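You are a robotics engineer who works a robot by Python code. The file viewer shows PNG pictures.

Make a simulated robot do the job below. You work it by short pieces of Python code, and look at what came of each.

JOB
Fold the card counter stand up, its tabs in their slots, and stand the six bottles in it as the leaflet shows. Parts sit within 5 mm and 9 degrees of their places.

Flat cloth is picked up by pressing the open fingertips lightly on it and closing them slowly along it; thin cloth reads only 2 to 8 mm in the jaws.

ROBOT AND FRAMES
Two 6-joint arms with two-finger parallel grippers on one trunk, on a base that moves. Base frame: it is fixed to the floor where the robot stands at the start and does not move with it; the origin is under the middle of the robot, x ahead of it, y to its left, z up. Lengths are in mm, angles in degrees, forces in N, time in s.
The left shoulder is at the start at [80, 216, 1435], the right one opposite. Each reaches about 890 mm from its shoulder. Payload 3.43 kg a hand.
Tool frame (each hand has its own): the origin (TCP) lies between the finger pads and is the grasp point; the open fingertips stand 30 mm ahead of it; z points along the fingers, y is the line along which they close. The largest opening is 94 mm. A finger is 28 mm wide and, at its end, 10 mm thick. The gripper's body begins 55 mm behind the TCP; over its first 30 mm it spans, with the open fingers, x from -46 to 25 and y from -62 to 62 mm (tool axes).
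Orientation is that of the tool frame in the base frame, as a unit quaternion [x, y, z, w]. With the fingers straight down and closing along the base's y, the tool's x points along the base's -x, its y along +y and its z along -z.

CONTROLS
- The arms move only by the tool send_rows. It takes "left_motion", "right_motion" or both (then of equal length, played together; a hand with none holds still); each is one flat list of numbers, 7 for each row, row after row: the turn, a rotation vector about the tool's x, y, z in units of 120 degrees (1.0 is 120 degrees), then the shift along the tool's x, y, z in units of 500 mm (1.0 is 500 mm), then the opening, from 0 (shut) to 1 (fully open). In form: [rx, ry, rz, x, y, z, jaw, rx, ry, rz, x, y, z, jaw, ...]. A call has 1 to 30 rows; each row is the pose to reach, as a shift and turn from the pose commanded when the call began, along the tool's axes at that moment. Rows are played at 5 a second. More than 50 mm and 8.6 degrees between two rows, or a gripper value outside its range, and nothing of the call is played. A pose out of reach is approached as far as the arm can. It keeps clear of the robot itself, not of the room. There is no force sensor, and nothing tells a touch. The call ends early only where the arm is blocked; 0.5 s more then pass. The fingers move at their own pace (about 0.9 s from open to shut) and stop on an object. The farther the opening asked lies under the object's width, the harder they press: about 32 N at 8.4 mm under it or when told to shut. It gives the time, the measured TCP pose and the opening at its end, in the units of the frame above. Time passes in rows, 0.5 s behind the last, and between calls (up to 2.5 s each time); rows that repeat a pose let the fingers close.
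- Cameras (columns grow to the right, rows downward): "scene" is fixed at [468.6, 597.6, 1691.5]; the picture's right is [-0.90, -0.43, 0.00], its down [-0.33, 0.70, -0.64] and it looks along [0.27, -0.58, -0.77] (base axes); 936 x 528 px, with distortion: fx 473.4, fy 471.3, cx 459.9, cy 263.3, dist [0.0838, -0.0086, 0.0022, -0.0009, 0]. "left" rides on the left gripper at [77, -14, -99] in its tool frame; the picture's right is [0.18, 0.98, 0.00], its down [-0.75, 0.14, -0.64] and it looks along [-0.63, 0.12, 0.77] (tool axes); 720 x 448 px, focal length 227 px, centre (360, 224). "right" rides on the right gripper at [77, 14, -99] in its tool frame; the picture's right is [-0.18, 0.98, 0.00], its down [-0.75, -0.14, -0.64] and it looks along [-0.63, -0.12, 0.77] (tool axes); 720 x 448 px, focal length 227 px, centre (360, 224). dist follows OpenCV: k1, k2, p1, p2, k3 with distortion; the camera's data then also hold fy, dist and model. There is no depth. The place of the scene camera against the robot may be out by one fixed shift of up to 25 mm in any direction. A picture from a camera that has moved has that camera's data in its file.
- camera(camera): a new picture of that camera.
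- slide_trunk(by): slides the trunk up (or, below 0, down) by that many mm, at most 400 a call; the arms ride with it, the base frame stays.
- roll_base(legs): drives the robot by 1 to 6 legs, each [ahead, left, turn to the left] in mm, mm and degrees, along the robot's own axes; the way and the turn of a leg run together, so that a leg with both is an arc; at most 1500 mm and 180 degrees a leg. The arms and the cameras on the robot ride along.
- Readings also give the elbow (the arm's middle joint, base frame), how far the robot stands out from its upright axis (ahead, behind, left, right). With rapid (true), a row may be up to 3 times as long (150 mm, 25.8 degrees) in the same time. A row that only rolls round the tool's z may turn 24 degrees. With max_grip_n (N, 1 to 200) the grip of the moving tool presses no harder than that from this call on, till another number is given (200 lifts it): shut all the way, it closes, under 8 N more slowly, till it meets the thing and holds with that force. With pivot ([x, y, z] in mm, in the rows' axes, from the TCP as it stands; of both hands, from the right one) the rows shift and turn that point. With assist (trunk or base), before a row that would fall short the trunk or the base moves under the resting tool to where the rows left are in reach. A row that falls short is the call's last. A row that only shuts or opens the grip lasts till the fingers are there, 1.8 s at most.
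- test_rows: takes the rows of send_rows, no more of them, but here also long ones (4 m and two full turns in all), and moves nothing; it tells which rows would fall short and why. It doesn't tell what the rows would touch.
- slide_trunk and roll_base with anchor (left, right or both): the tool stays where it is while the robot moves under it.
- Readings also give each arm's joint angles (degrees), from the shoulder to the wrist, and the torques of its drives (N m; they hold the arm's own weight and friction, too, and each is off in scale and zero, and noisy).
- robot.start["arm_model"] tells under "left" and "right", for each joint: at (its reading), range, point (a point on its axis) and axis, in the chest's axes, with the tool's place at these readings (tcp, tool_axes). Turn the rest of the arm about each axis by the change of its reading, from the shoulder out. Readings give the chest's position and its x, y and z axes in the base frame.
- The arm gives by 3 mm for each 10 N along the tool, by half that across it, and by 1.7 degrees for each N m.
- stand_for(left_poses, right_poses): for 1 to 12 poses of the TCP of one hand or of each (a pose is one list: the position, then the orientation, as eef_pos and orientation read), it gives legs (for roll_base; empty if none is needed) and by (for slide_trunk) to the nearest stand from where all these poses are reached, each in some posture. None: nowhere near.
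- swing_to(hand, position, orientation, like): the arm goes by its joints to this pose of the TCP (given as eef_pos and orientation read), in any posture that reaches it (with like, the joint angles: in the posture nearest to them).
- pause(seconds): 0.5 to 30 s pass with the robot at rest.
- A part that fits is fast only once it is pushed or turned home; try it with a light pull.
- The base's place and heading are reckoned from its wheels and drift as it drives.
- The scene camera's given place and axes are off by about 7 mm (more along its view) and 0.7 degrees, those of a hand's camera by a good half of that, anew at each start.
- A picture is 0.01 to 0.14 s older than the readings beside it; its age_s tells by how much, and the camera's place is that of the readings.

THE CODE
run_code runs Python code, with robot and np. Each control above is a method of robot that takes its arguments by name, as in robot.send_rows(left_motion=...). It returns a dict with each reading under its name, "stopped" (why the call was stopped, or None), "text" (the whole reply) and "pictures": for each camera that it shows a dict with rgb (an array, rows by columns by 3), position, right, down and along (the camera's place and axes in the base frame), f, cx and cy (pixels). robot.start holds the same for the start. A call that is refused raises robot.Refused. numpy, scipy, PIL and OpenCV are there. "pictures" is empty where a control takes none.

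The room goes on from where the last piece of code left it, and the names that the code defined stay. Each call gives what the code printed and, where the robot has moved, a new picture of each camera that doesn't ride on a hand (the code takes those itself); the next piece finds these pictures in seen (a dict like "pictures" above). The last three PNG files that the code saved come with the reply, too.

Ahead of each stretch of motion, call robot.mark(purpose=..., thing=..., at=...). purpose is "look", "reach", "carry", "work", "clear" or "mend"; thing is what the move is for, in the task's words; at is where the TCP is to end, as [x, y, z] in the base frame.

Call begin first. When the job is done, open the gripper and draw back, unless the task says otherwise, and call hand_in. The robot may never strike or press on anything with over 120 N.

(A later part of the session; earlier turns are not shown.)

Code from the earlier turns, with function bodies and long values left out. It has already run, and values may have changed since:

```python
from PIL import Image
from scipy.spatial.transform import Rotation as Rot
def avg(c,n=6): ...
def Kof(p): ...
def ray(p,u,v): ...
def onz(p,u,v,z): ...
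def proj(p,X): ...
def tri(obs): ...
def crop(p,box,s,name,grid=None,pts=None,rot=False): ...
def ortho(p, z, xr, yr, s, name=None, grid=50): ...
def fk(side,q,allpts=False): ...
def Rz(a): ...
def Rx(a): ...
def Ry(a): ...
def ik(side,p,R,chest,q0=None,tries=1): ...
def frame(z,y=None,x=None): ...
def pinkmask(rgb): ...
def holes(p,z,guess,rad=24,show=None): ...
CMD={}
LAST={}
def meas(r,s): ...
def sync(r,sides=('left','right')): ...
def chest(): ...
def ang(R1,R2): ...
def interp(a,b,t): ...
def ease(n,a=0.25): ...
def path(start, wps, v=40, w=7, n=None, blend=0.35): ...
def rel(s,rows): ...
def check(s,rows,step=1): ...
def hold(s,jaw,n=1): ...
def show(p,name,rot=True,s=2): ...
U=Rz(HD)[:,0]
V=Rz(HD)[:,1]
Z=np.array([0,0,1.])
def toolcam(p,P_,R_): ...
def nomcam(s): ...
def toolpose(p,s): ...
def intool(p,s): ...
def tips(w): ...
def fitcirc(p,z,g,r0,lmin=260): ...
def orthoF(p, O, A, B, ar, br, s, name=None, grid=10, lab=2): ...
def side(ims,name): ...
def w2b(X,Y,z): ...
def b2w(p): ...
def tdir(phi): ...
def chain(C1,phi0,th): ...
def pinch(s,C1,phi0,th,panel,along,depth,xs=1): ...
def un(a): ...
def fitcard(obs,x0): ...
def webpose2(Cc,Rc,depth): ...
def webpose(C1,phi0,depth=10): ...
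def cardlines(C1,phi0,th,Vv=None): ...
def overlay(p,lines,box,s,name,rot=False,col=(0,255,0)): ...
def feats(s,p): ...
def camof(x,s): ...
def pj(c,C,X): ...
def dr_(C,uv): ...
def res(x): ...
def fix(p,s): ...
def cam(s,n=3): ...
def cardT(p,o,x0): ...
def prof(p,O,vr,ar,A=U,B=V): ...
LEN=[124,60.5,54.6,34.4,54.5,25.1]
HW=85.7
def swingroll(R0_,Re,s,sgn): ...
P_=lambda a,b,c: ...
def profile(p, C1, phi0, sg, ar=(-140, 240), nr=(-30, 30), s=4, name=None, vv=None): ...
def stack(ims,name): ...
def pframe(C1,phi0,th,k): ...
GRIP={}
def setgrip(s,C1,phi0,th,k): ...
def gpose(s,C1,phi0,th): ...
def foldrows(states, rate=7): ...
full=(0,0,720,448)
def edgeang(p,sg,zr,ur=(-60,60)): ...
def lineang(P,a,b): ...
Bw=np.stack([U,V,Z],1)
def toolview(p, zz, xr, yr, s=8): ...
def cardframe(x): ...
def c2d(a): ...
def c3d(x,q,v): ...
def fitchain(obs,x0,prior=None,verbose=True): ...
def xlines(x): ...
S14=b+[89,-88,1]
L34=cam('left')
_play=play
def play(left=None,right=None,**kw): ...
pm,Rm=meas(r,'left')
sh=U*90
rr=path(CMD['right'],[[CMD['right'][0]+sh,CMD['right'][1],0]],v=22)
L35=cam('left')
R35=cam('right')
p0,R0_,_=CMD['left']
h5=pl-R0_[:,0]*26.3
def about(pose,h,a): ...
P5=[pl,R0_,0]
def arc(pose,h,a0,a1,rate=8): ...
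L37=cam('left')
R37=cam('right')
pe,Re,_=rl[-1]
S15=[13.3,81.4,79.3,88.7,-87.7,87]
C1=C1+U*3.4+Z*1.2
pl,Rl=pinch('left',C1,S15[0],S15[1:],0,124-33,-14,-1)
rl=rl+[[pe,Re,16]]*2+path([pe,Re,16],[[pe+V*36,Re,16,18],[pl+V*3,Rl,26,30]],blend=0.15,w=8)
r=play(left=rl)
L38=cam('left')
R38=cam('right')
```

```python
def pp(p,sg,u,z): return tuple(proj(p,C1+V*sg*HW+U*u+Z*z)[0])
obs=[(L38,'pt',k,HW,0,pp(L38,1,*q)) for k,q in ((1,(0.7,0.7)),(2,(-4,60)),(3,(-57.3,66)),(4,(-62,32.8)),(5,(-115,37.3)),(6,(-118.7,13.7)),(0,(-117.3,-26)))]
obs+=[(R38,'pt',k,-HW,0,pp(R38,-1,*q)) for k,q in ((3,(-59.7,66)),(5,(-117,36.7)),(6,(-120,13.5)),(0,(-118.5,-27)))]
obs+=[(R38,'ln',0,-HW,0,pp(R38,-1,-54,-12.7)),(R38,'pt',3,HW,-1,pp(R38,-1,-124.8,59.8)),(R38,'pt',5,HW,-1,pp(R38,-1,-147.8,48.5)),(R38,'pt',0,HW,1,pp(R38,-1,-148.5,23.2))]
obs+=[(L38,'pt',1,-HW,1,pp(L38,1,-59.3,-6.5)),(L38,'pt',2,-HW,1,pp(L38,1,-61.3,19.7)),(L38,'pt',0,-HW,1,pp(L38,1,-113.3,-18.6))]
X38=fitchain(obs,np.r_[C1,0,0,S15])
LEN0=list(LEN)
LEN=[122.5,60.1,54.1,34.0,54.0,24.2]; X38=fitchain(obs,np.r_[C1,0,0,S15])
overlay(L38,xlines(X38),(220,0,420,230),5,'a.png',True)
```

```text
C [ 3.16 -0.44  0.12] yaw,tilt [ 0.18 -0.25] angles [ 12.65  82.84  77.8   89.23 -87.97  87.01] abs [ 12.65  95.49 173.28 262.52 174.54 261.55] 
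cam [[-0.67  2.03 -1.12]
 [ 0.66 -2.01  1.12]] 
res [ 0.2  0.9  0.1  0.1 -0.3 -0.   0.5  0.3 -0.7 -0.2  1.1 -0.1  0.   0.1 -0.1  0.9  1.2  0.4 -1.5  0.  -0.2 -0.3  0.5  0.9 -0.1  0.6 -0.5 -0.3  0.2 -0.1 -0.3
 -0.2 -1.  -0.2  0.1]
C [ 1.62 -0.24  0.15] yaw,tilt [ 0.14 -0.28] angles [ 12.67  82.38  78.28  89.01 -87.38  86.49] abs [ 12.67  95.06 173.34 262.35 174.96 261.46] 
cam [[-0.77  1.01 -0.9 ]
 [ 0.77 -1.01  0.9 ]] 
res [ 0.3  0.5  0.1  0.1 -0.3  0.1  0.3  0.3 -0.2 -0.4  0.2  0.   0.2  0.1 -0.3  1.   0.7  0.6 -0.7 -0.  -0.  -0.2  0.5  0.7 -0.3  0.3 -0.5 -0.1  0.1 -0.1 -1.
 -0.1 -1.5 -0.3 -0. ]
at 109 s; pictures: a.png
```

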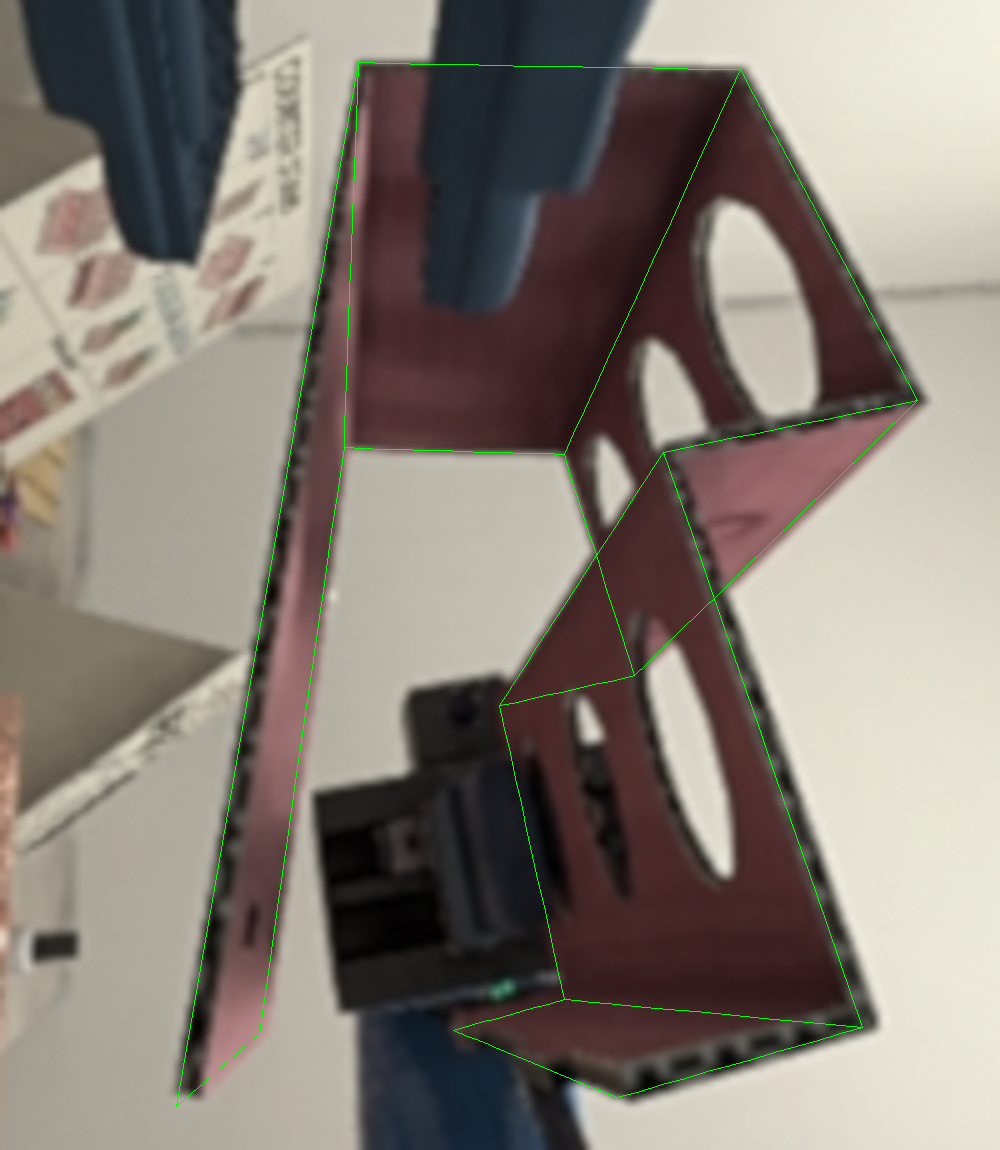

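```python
C1=C1+Bw@[2.2,-0.8,0.8]; S16=list(X38[5:])
pl,Rl=pinch('left',C1,S16[0],S16[1:],0,122.5-34,58,-1)
r=play(left=path(CMD['left'],[[pl,Rl,22]],v=22)+[[pl,Rl,0]]*3)
assert r['left_gripper_width']<8
setgrip('left',C1,S16[0],S16[1:],0); setgrip('right',C1,S16[0],S16[1:],4); print(GRIP['right'][1])
S17=[0,86.5,87,89.5,-87.5,86.5]
pts,_,_=c2d(np.array(S17)); print(pts)
rl,rr=foldrows([S16,S17],rate=3)
robot.mark(purpose='work',thing='tabs of the card counter stand',at=list(rr[-1][0]))
r=play(left=rl,right=rr)
L39=cam('left');R39=cam('right')
overlay(L39,cardlines(C1,S17[0],S17[1:]),full,2,'a.png',True)
stack([profile(R39,C1,0,-1,(-150,-60),(-10,45),12),profile(L39,C1,0,1,(-150,-60),(-10,45),12,vv=59)],'b.png')
show(R39,'c.png')
```

```text
left n 8 err 0.0 jump 3 min [   6.   13.    0.   66.   88. -105.  -22.] max [ 15.  15.   0.  70.  89. -96. -20.] end [  6.  13.   0.  70.  89. -96. -20.]
left t 111.7 [ 835.1   22.8 1010. ] dp [-0.91 -0.57 -0.32] dr [ 0.26 -0.17 -0.11] jaw 6.6 q [6.3, 12.7, 0.0, 69.7, 88.8, -96.5, -20.3] tau [-0.43, 13.18, -0.24, 6.91, 1.13, -0.19, 0.11]
[ 29.14 -94.4    2.08]
[[-122.5    -0.  ]
 [   0.      0.  ]
 [   3.67   59.99]
 [ -50.08   66.11]
 [ -54.23   32.37]
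 [-108.06   36.6 ]
 [-111.43   12.64]]
left n 6 err 0.0 jump 3 min [  6.  12.   0.  70.  89. -96. -19.] max [  6.  13.   0.  72.  89. -96.  -6.] end [  6.  12.   0.  72.  89. -96.  -6.]
right n 6 err 0.0 jump 0 min [  13.    3.    0.   88.   90. -103.    7.] max [  13.    4.    0.   90.   91. -103.    8.] end [  13.    4.    0.   88.   90. -103.    7.]
left t 113.2 [ 832.8   23.3 1016.8] dp [-2.42 -0.31 -0.98] dr [ 0.22 -0.2  -0.22] jaw 6.6 q [6.3, 12.3, 0.0, 71.6, 88.9, -96.6, -6.3] tau [-0.49, 12.4, -0.04, 7.08, 1.24, -0.24, 0.15]
right t 113.2 [ 743.4 -107.8 1050.9] dp [ 0.39 -0.73  0.55] dr [-0.14 -0.01  0.03] jaw 2.5 q [12.7, 4.1, 0.0, 88.2, 90.4, -102.5, 7.0] tau [-1.07, 10.32, -0.88, 7.33, 0.91, 0.29, 0.08]
at 113 s; pictures: scene, a.png, b.png, c.png
```

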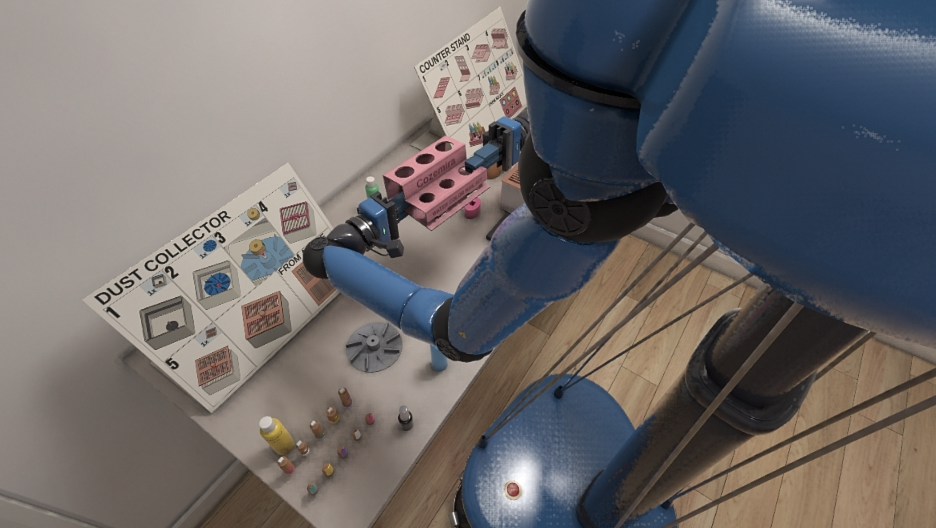

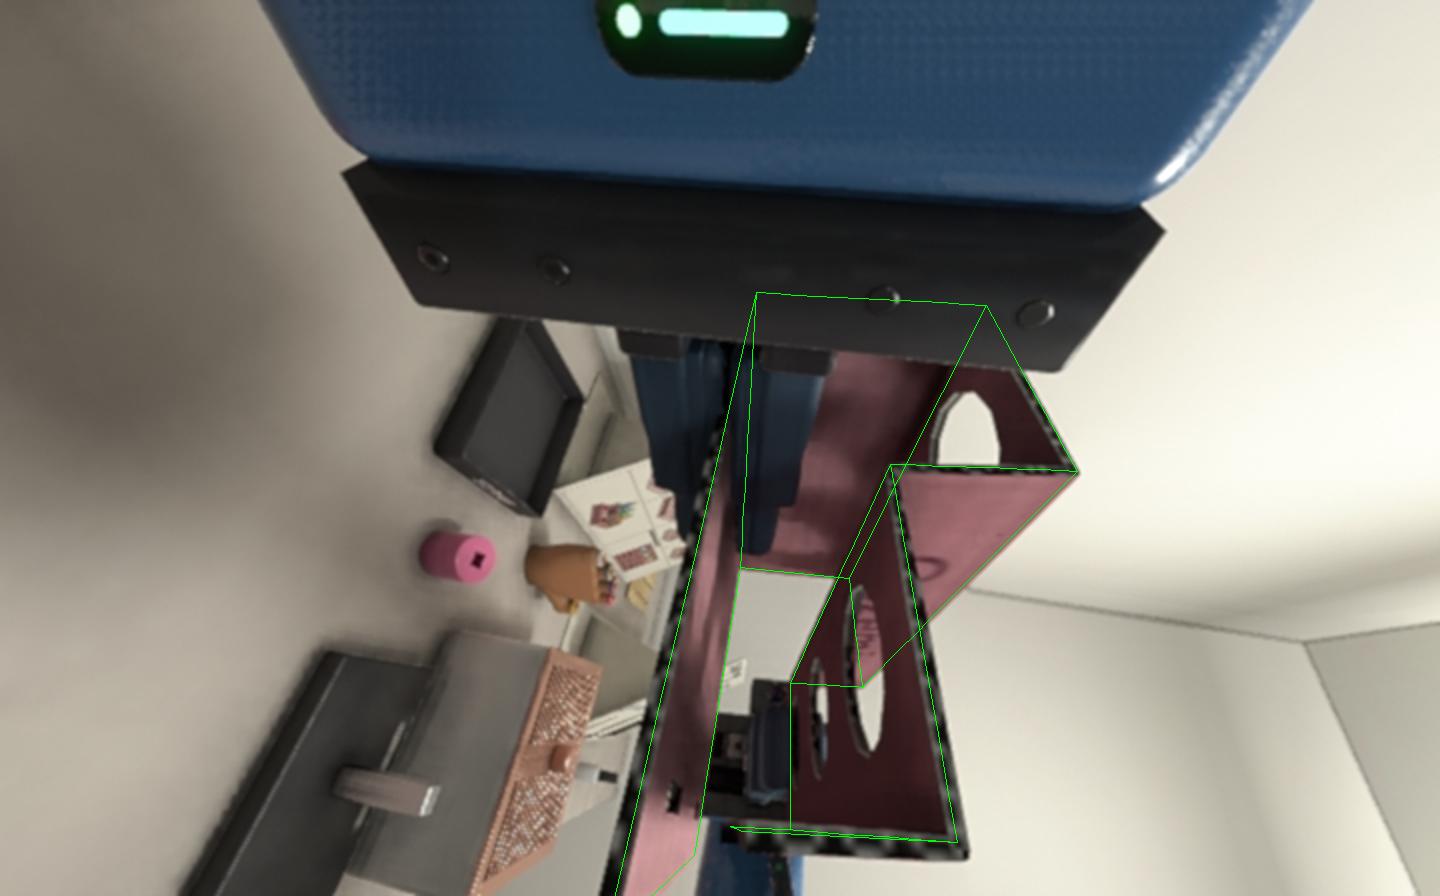

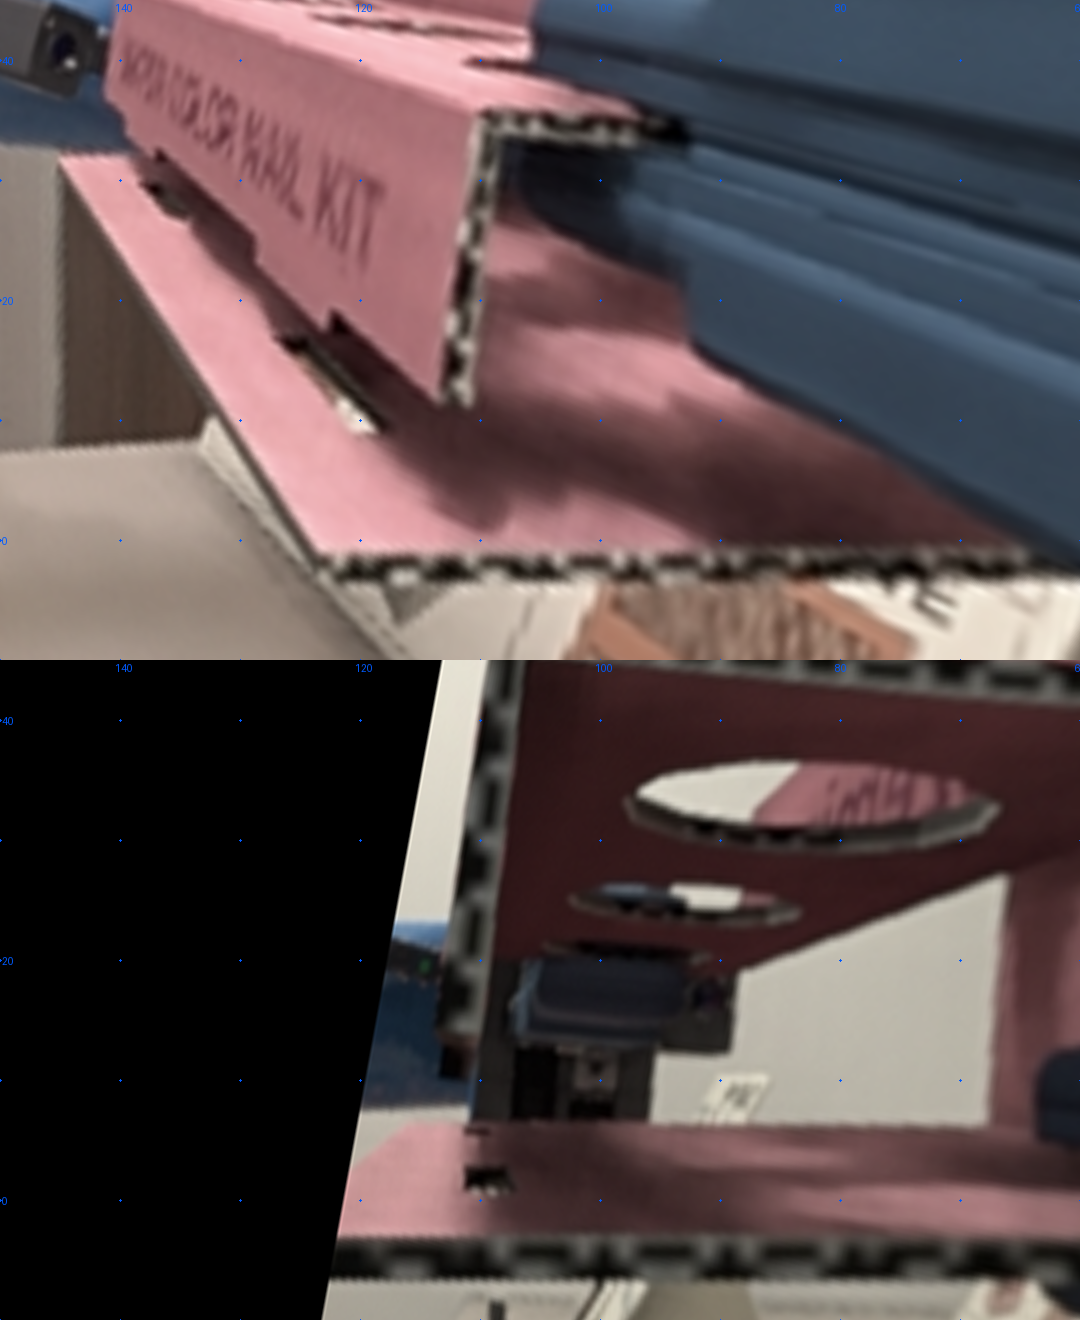

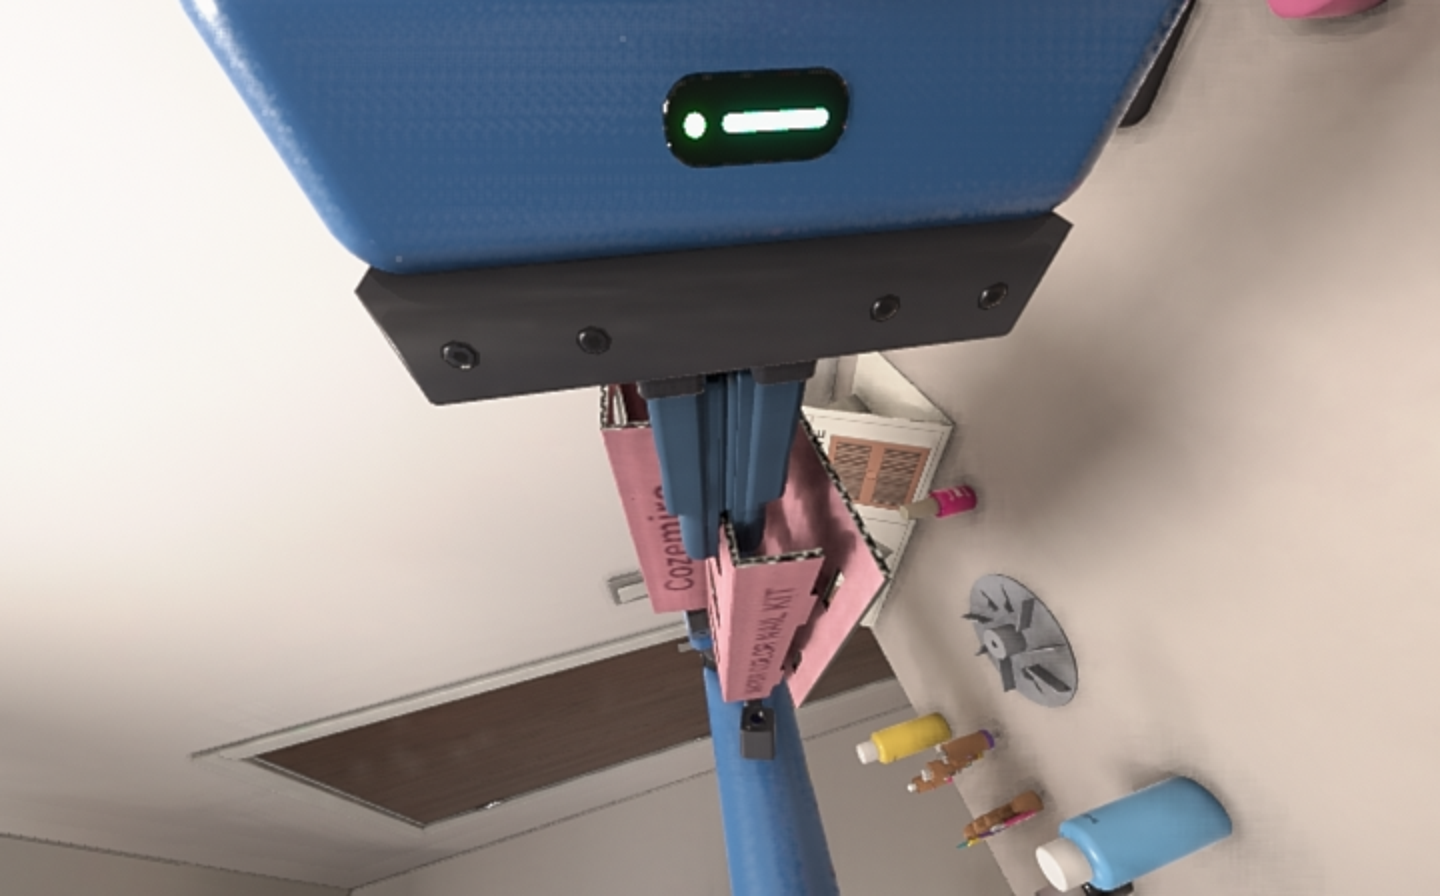

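```python
tab=C1+U*(-112.1)+Z*10.2
g=about(CMD['right'],tab,3.5); g[0]=g[0]+U*2.8-Z*8
r=play(right=path(CMD['right'],[g],n=4))
L40=cam('left',4);R40=cam('right',4)
stack([profile(R40,C1,0,-1,(-135,-85),(-10,30),18,vv=-59),profile(L40,C1,0,1,(-135,-85),(-10,20),18,vv=59)],'b.png')
```

```text
right n 4 err 0.0 jump 2 min [  13.    4.    0.   87.   90. -103.    2.] max [  13.    4.    0.   88.   90. -103.    6.] end [  13.    4.    0.   87.   90. -103.    2.]
right t 114.3 [ 744.6 -108.7 1045.6] dp [ 0.27 -1.22  1.54] dr [-0.19 -0.03 -0.04] jaw 2.5 q [12.6, 4.4, 0.0, 86.7, 90.2, -102.5, 2.3] tau [-0.78, 10.58, -1.31, 7.21, 0.93, 0.17, 0.1]
at 114 s; pictures: scene, b.png
```

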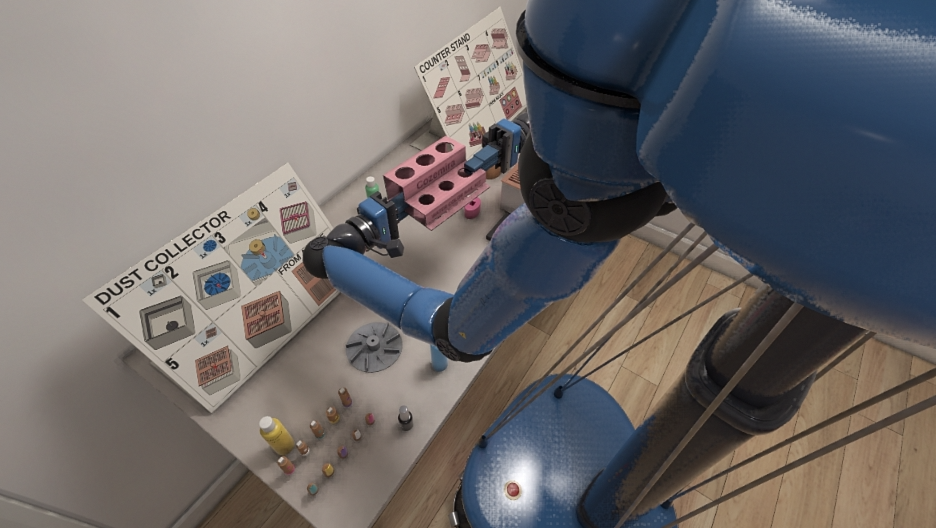

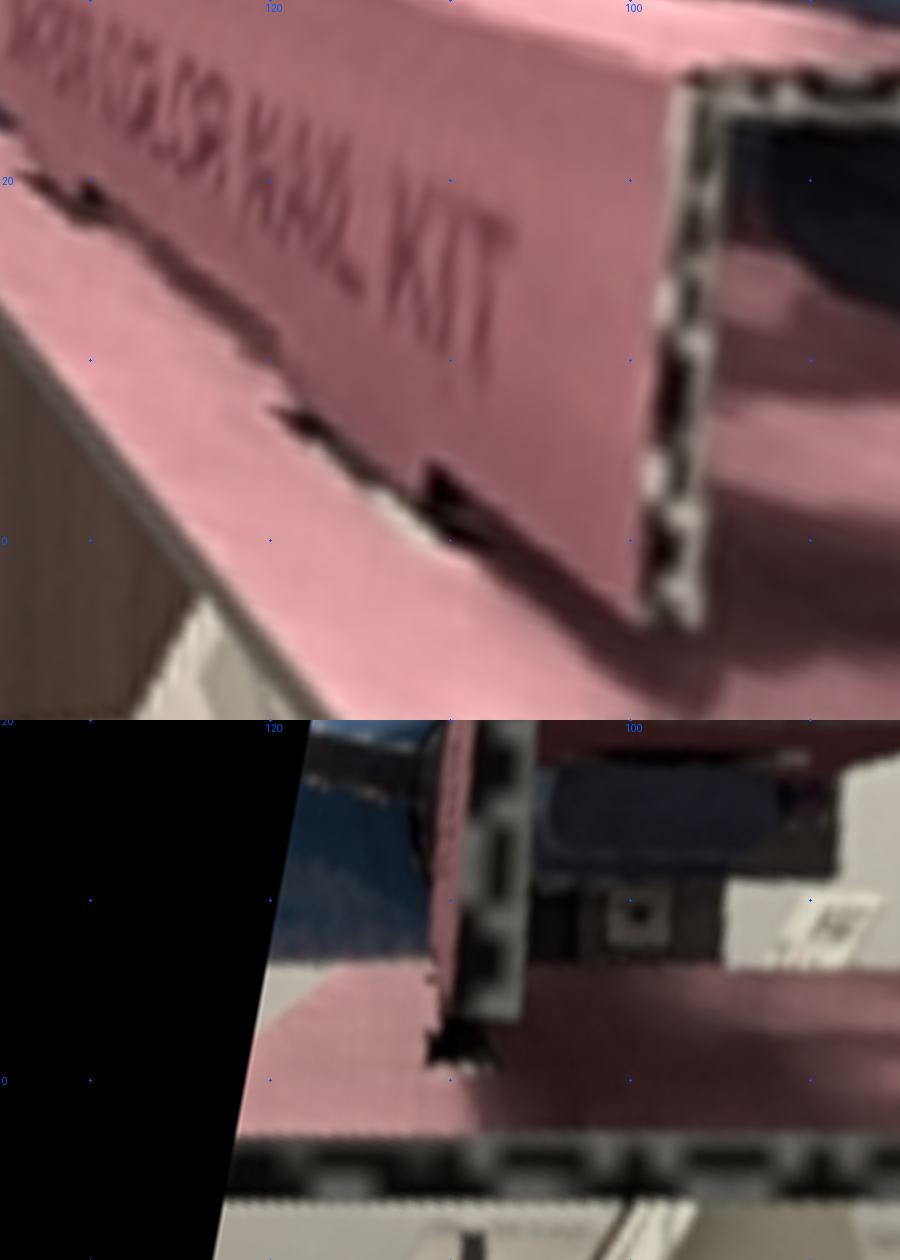

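```python
p0,R0_,_=CMD['right']
r=play(right=[[p0-Z*d-U*0.2,R0_,0] for d in (1.5,3,4.5,6,7)]); print(r['left_joint torques'])
L41=cam('left',4);R41=cam('right',4)
stack([profile(R41,C1,0,-1,(-135,-85),(-10,30),18,vv=-59),profile(L41,C1,0,1,(-135,-85),(-10,20),18,vv=59)],'b.png')
stack([profile(L41,C1,0,1,(-130,10),(-10,70),8)],'a.png')
```

```text
right n 5 err 0.0 jump 0 min [  13.    4.    0.   85.   90. -103.    1.] max [  13.    4.    0.   86.   90. -103.    2.] end [  13.    4.    0.   85.   90. -103.    1.]
right t 115.5 [ 744.6 -107.8 1039.7] dp [ 0.46 -0.38  2.64] dr [ 0.07 -0.48 -0.13] jaw 2.5 q [12.6, 4.5, 0.0, 85.3, 90.2, -102.4, 0.6] tau [-1.43, 9.36, -0.93, 6.04, 0.12, 0.17, 0.25]
[-1.12, 14.58, 0.03, 7.9, 2.28, -0.36, 0.07]
at 116 s; pictures: scene, b.png, a.png
```

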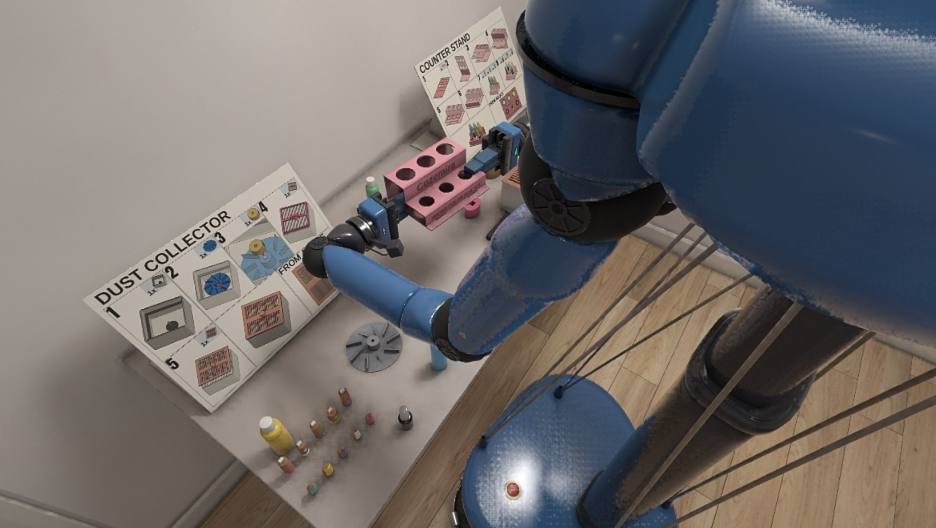

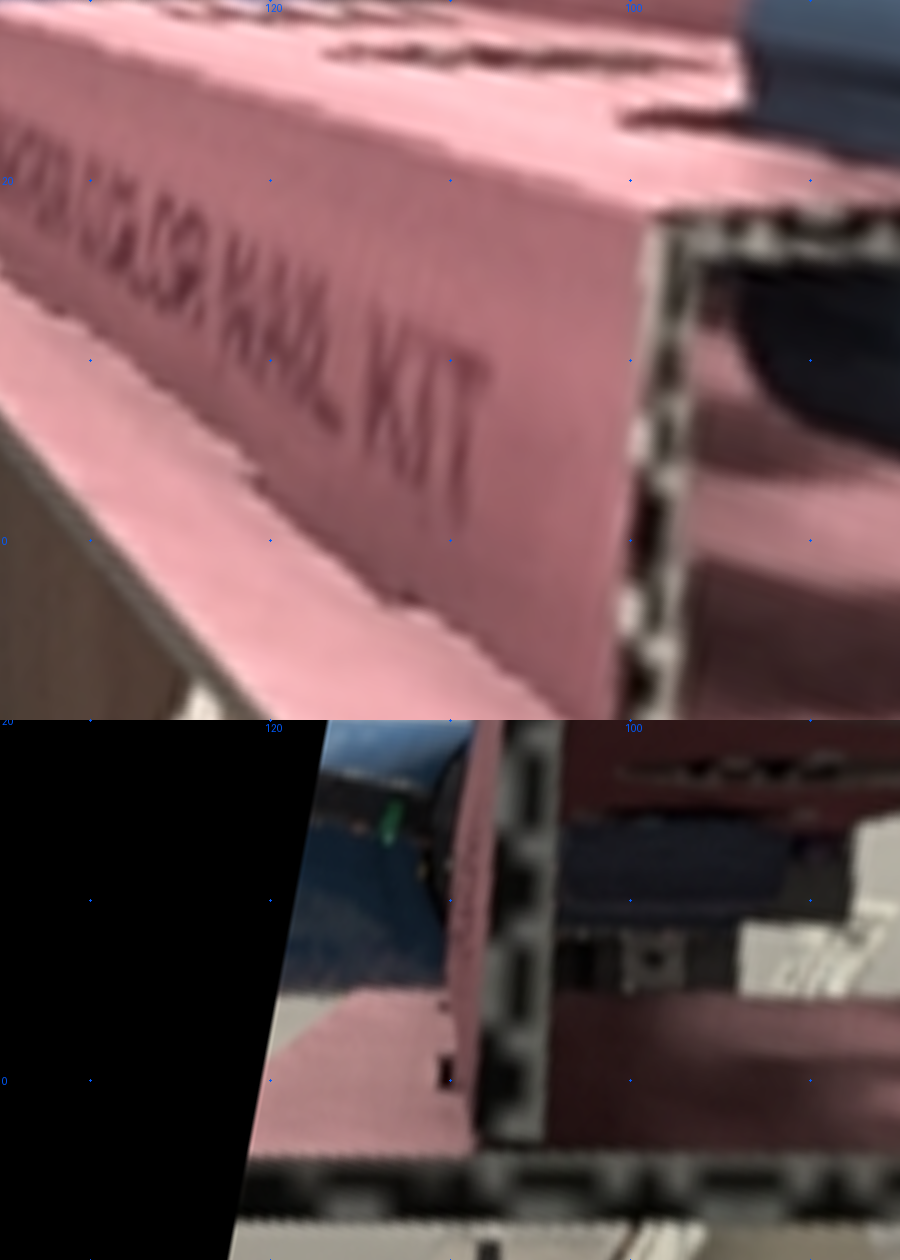

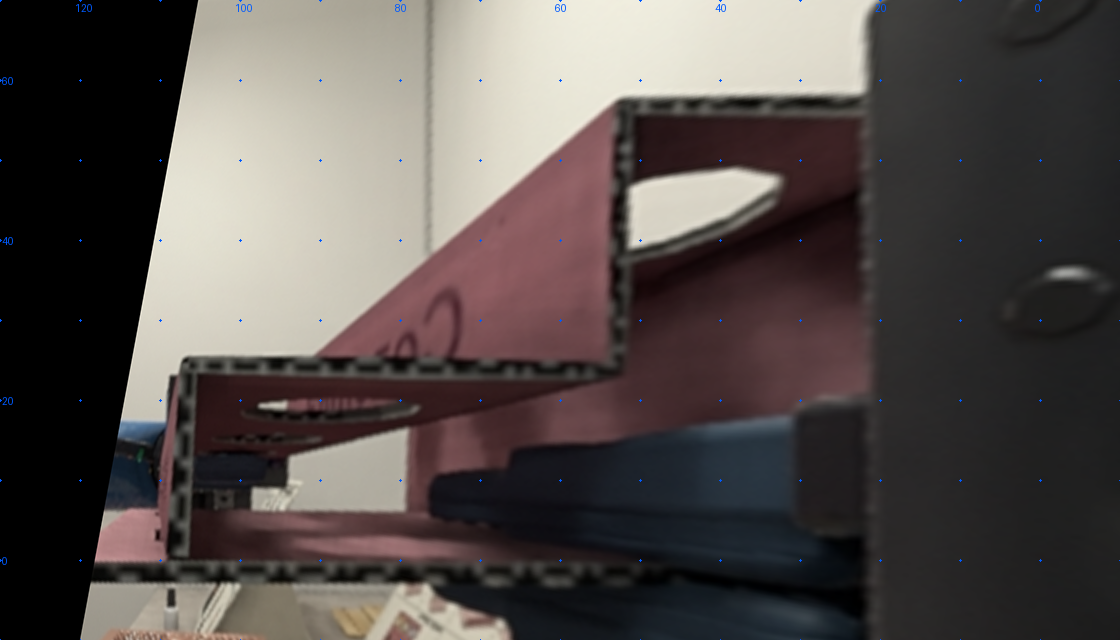

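```python
La=cam('left');Ra=cam('right')
show(La,'l.png');show(Ra,'r.png');Sa=avg('scene');Image.fromarray(Sa['rgb']).resize((1872,1056),Image.LANCZOS).save('s.png')
```

```text
(p, box, s, name, grid=None, pts=None, rot=False)
at 116 s; pictures: l.png, r.png, s.png
```

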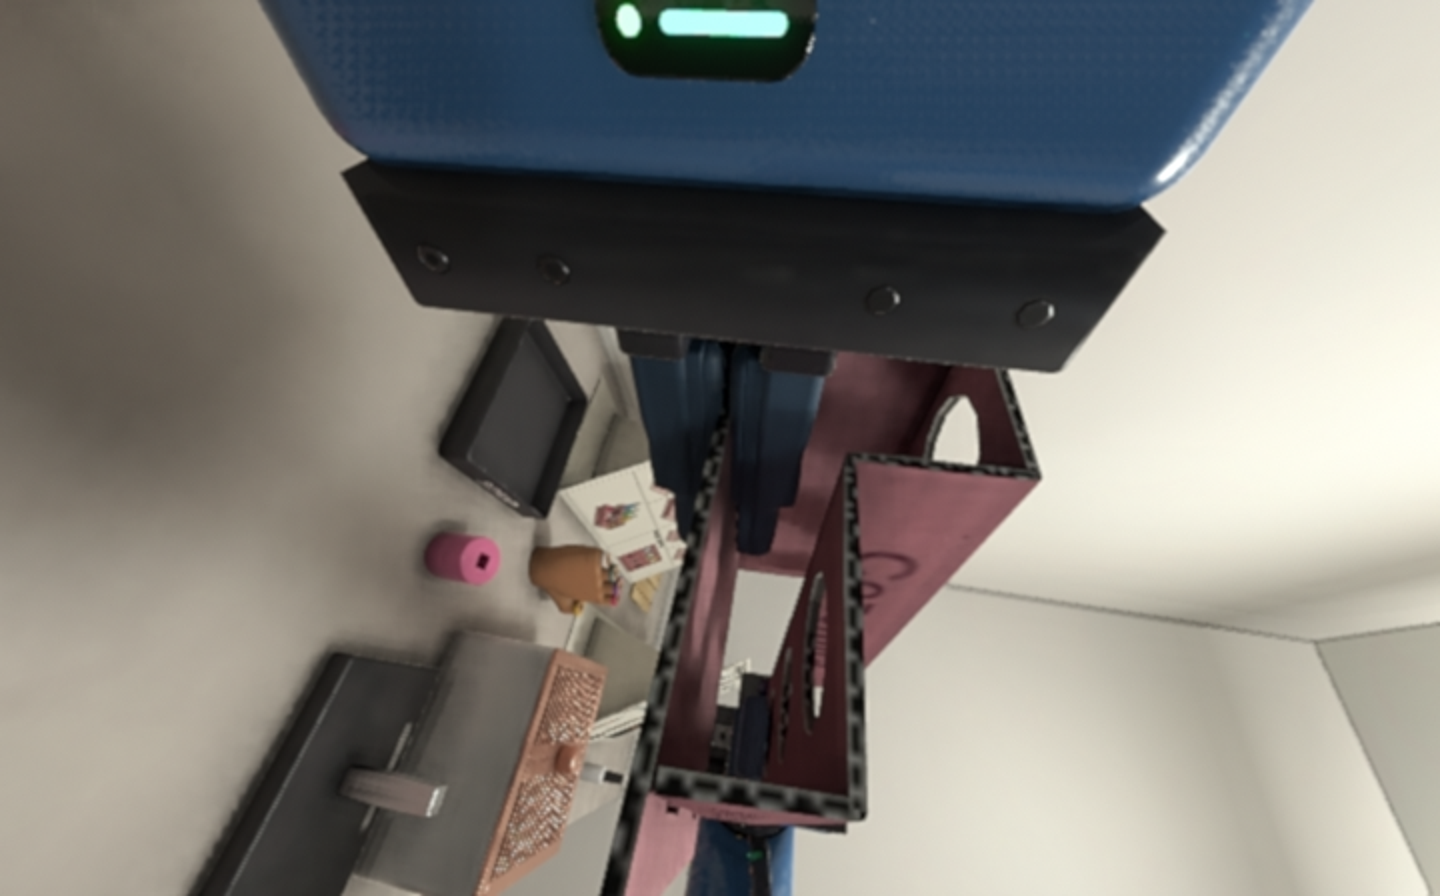

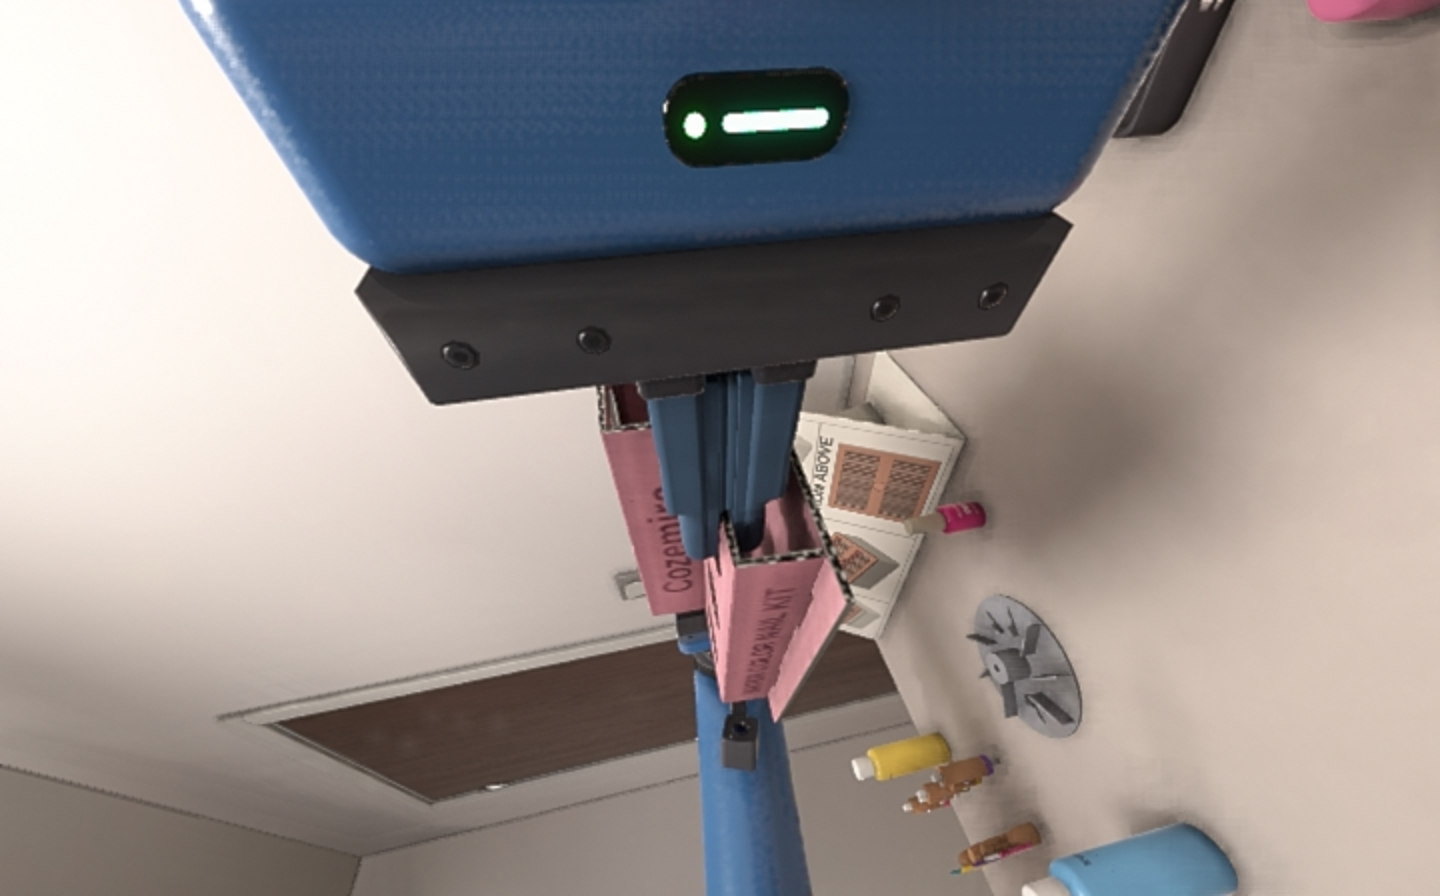

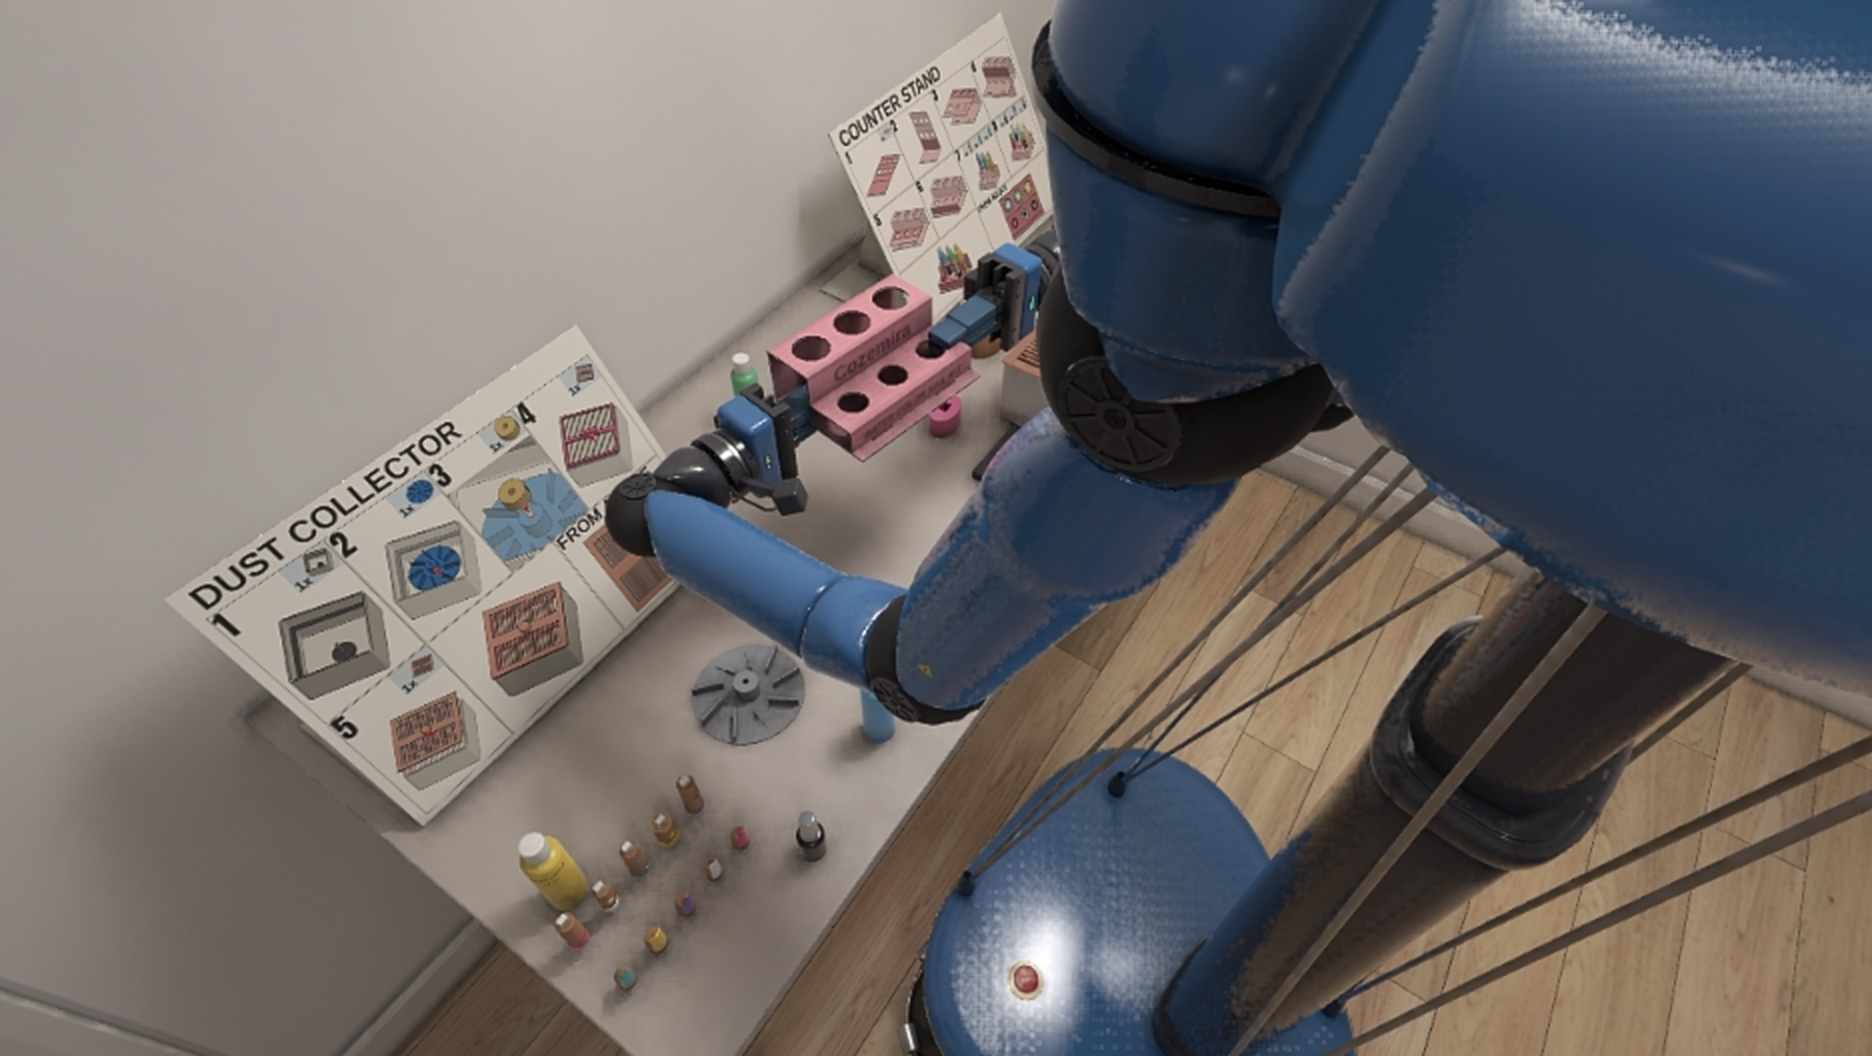

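```python
pm,Rm=meas(LAST,'right'); print(pm, CMD['right'][0], meas(LAST,'left')[0], CMD['left'][0])
g=CMD['right'][0]+Z*5.5
robot.mark(purpose='work',thing='counter stand tabs, light pull',at=g.tolist())
r=play(right=path(CMD['right'],[[g,CMD['right'][1],0]],v=3))
Lb=cam('left');Rb=cam('right')
side([profile(La,C1,0,1,ar=(-135,-65),nr=(-15,40),s=9),profile(Lb,C1,0,1,ar=(-135,-65),nr=(-15,40),s=9)],'l.png')
side([profile(Ra,C1,0,-1,ar=(-135,-65),nr=(-15,40),s=9),profile(Rb,C1,0,-1,ar=(-135,-65),nr=(-15,40),s=9)],'r.png')
```

```text
[ 744.6 -107.8 1039.7] [ 744.14 -107.42 1037.06] [ 834.    24.2 1014.8] [ 835.22   23.61 1017.78]
right n 3 err 0.0 jump 1 min [  13.    4.    0.   86.   90. -103.    1.] max [  13.    4.    0.   86.   90. -103.    2.] end [  13.    4.    0.   86.   90. -103.    2.]
right t 116.4 [ 744.2 -108.  1042.7] dp [ 0.06 -0.58  0.14] dr [-0.33  0.08  0.04] jaw 2.5 q [12.6, 4.5, 0.0, 86.4, 89.9, -102.6, 2.1] tau [-0.59, 11.43, -0.7, 7.28, 1.25, 0.12, 0.05]
at 116 s; pictures: scene, l.png, r.png
```

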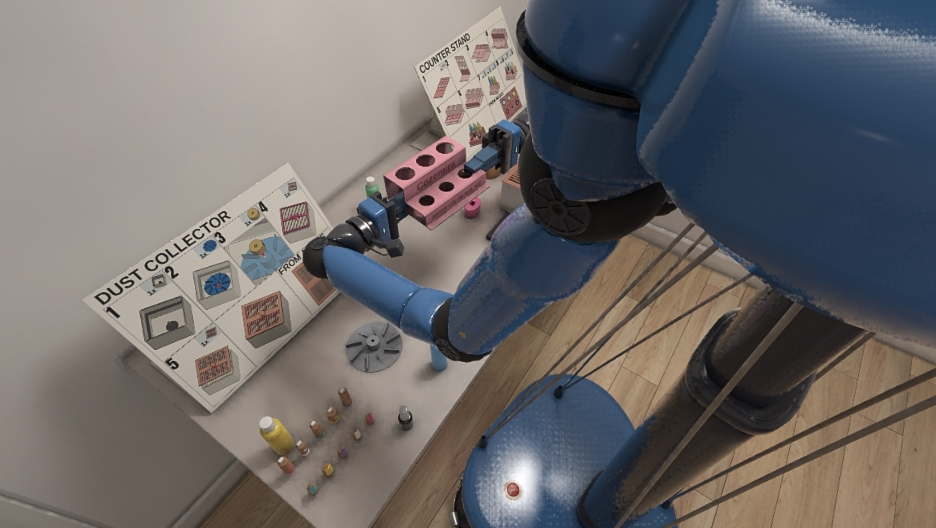

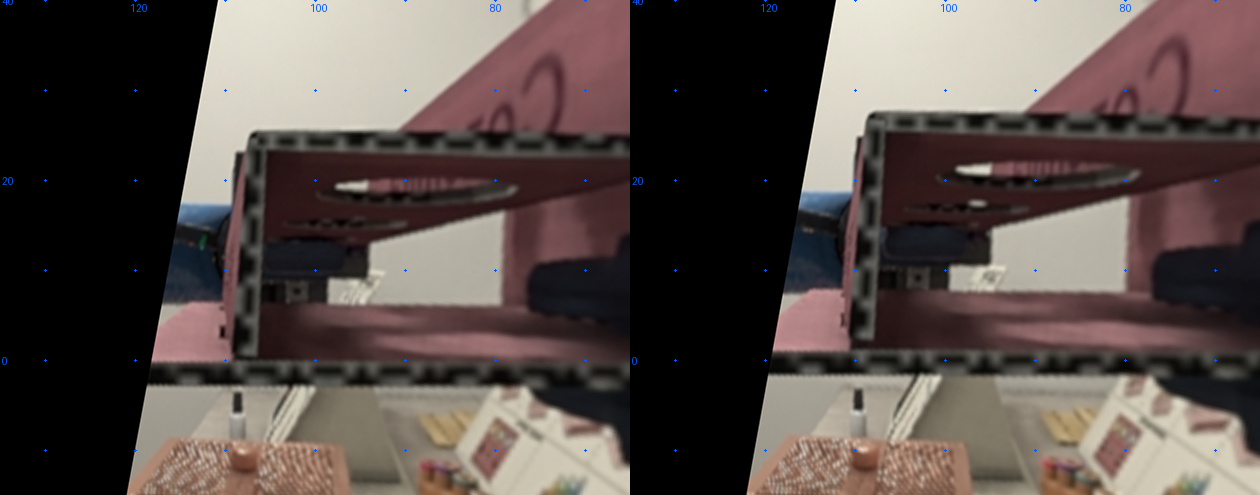

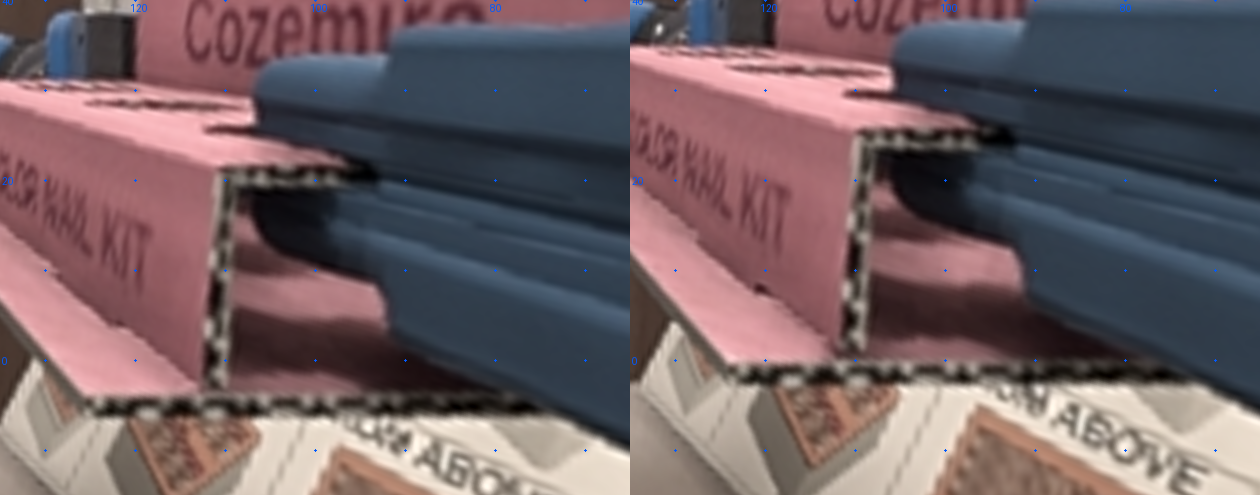

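```python
print(meas(LAST,'left')[0])
g=CMD['right'][0]+Z*2.2
robot.mark(purpose='work',thing='counter stand tabs, light pull',at=g.tolist())
r=play(right=path(CMD['right'],[[g,CMD['right'][1],0]],v=3))
print(meas(LAST,'left')[0])
Lc=cam('left');Rc=cam('right')
side([profile(x,C1,0,1,ar=(-125,-85),nr=(-10,35),s=12) for x in (La,Lb,Lc)],'l.png')
side([profile(x,C1,0,-1,ar=(-135,-95),nr=(-10,35),s=12) for x in (Ra,Rb,Rc)],'r.png')
```

```text
[ 834.4   23.3 1016.5]
right n 2 err 0.0 jump 0 min [  13.    4.    0.   87.   90. -103.    2.] max [  13.    4.    0.   87.   90. -103.    2.] end [  13.    4.    0.   87.   90. -103.    2.]
right t 117.0 [ 745.2 -107.8 1043.8] dp [ 1.06 -0.38 -0.96] dr [-0.3   0.32  0.12] jaw 2.5 q [12.6, 4.5, 0.0, 86.7, 89.8, -102.6, 2.5] tau [-0.62, 11.36, -1.0, 8.09, 1.6, 0.28, -0.03]
[ 834.3   23.2 1016.5]
at 117 s; pictures: scene, l.png, r.png
```

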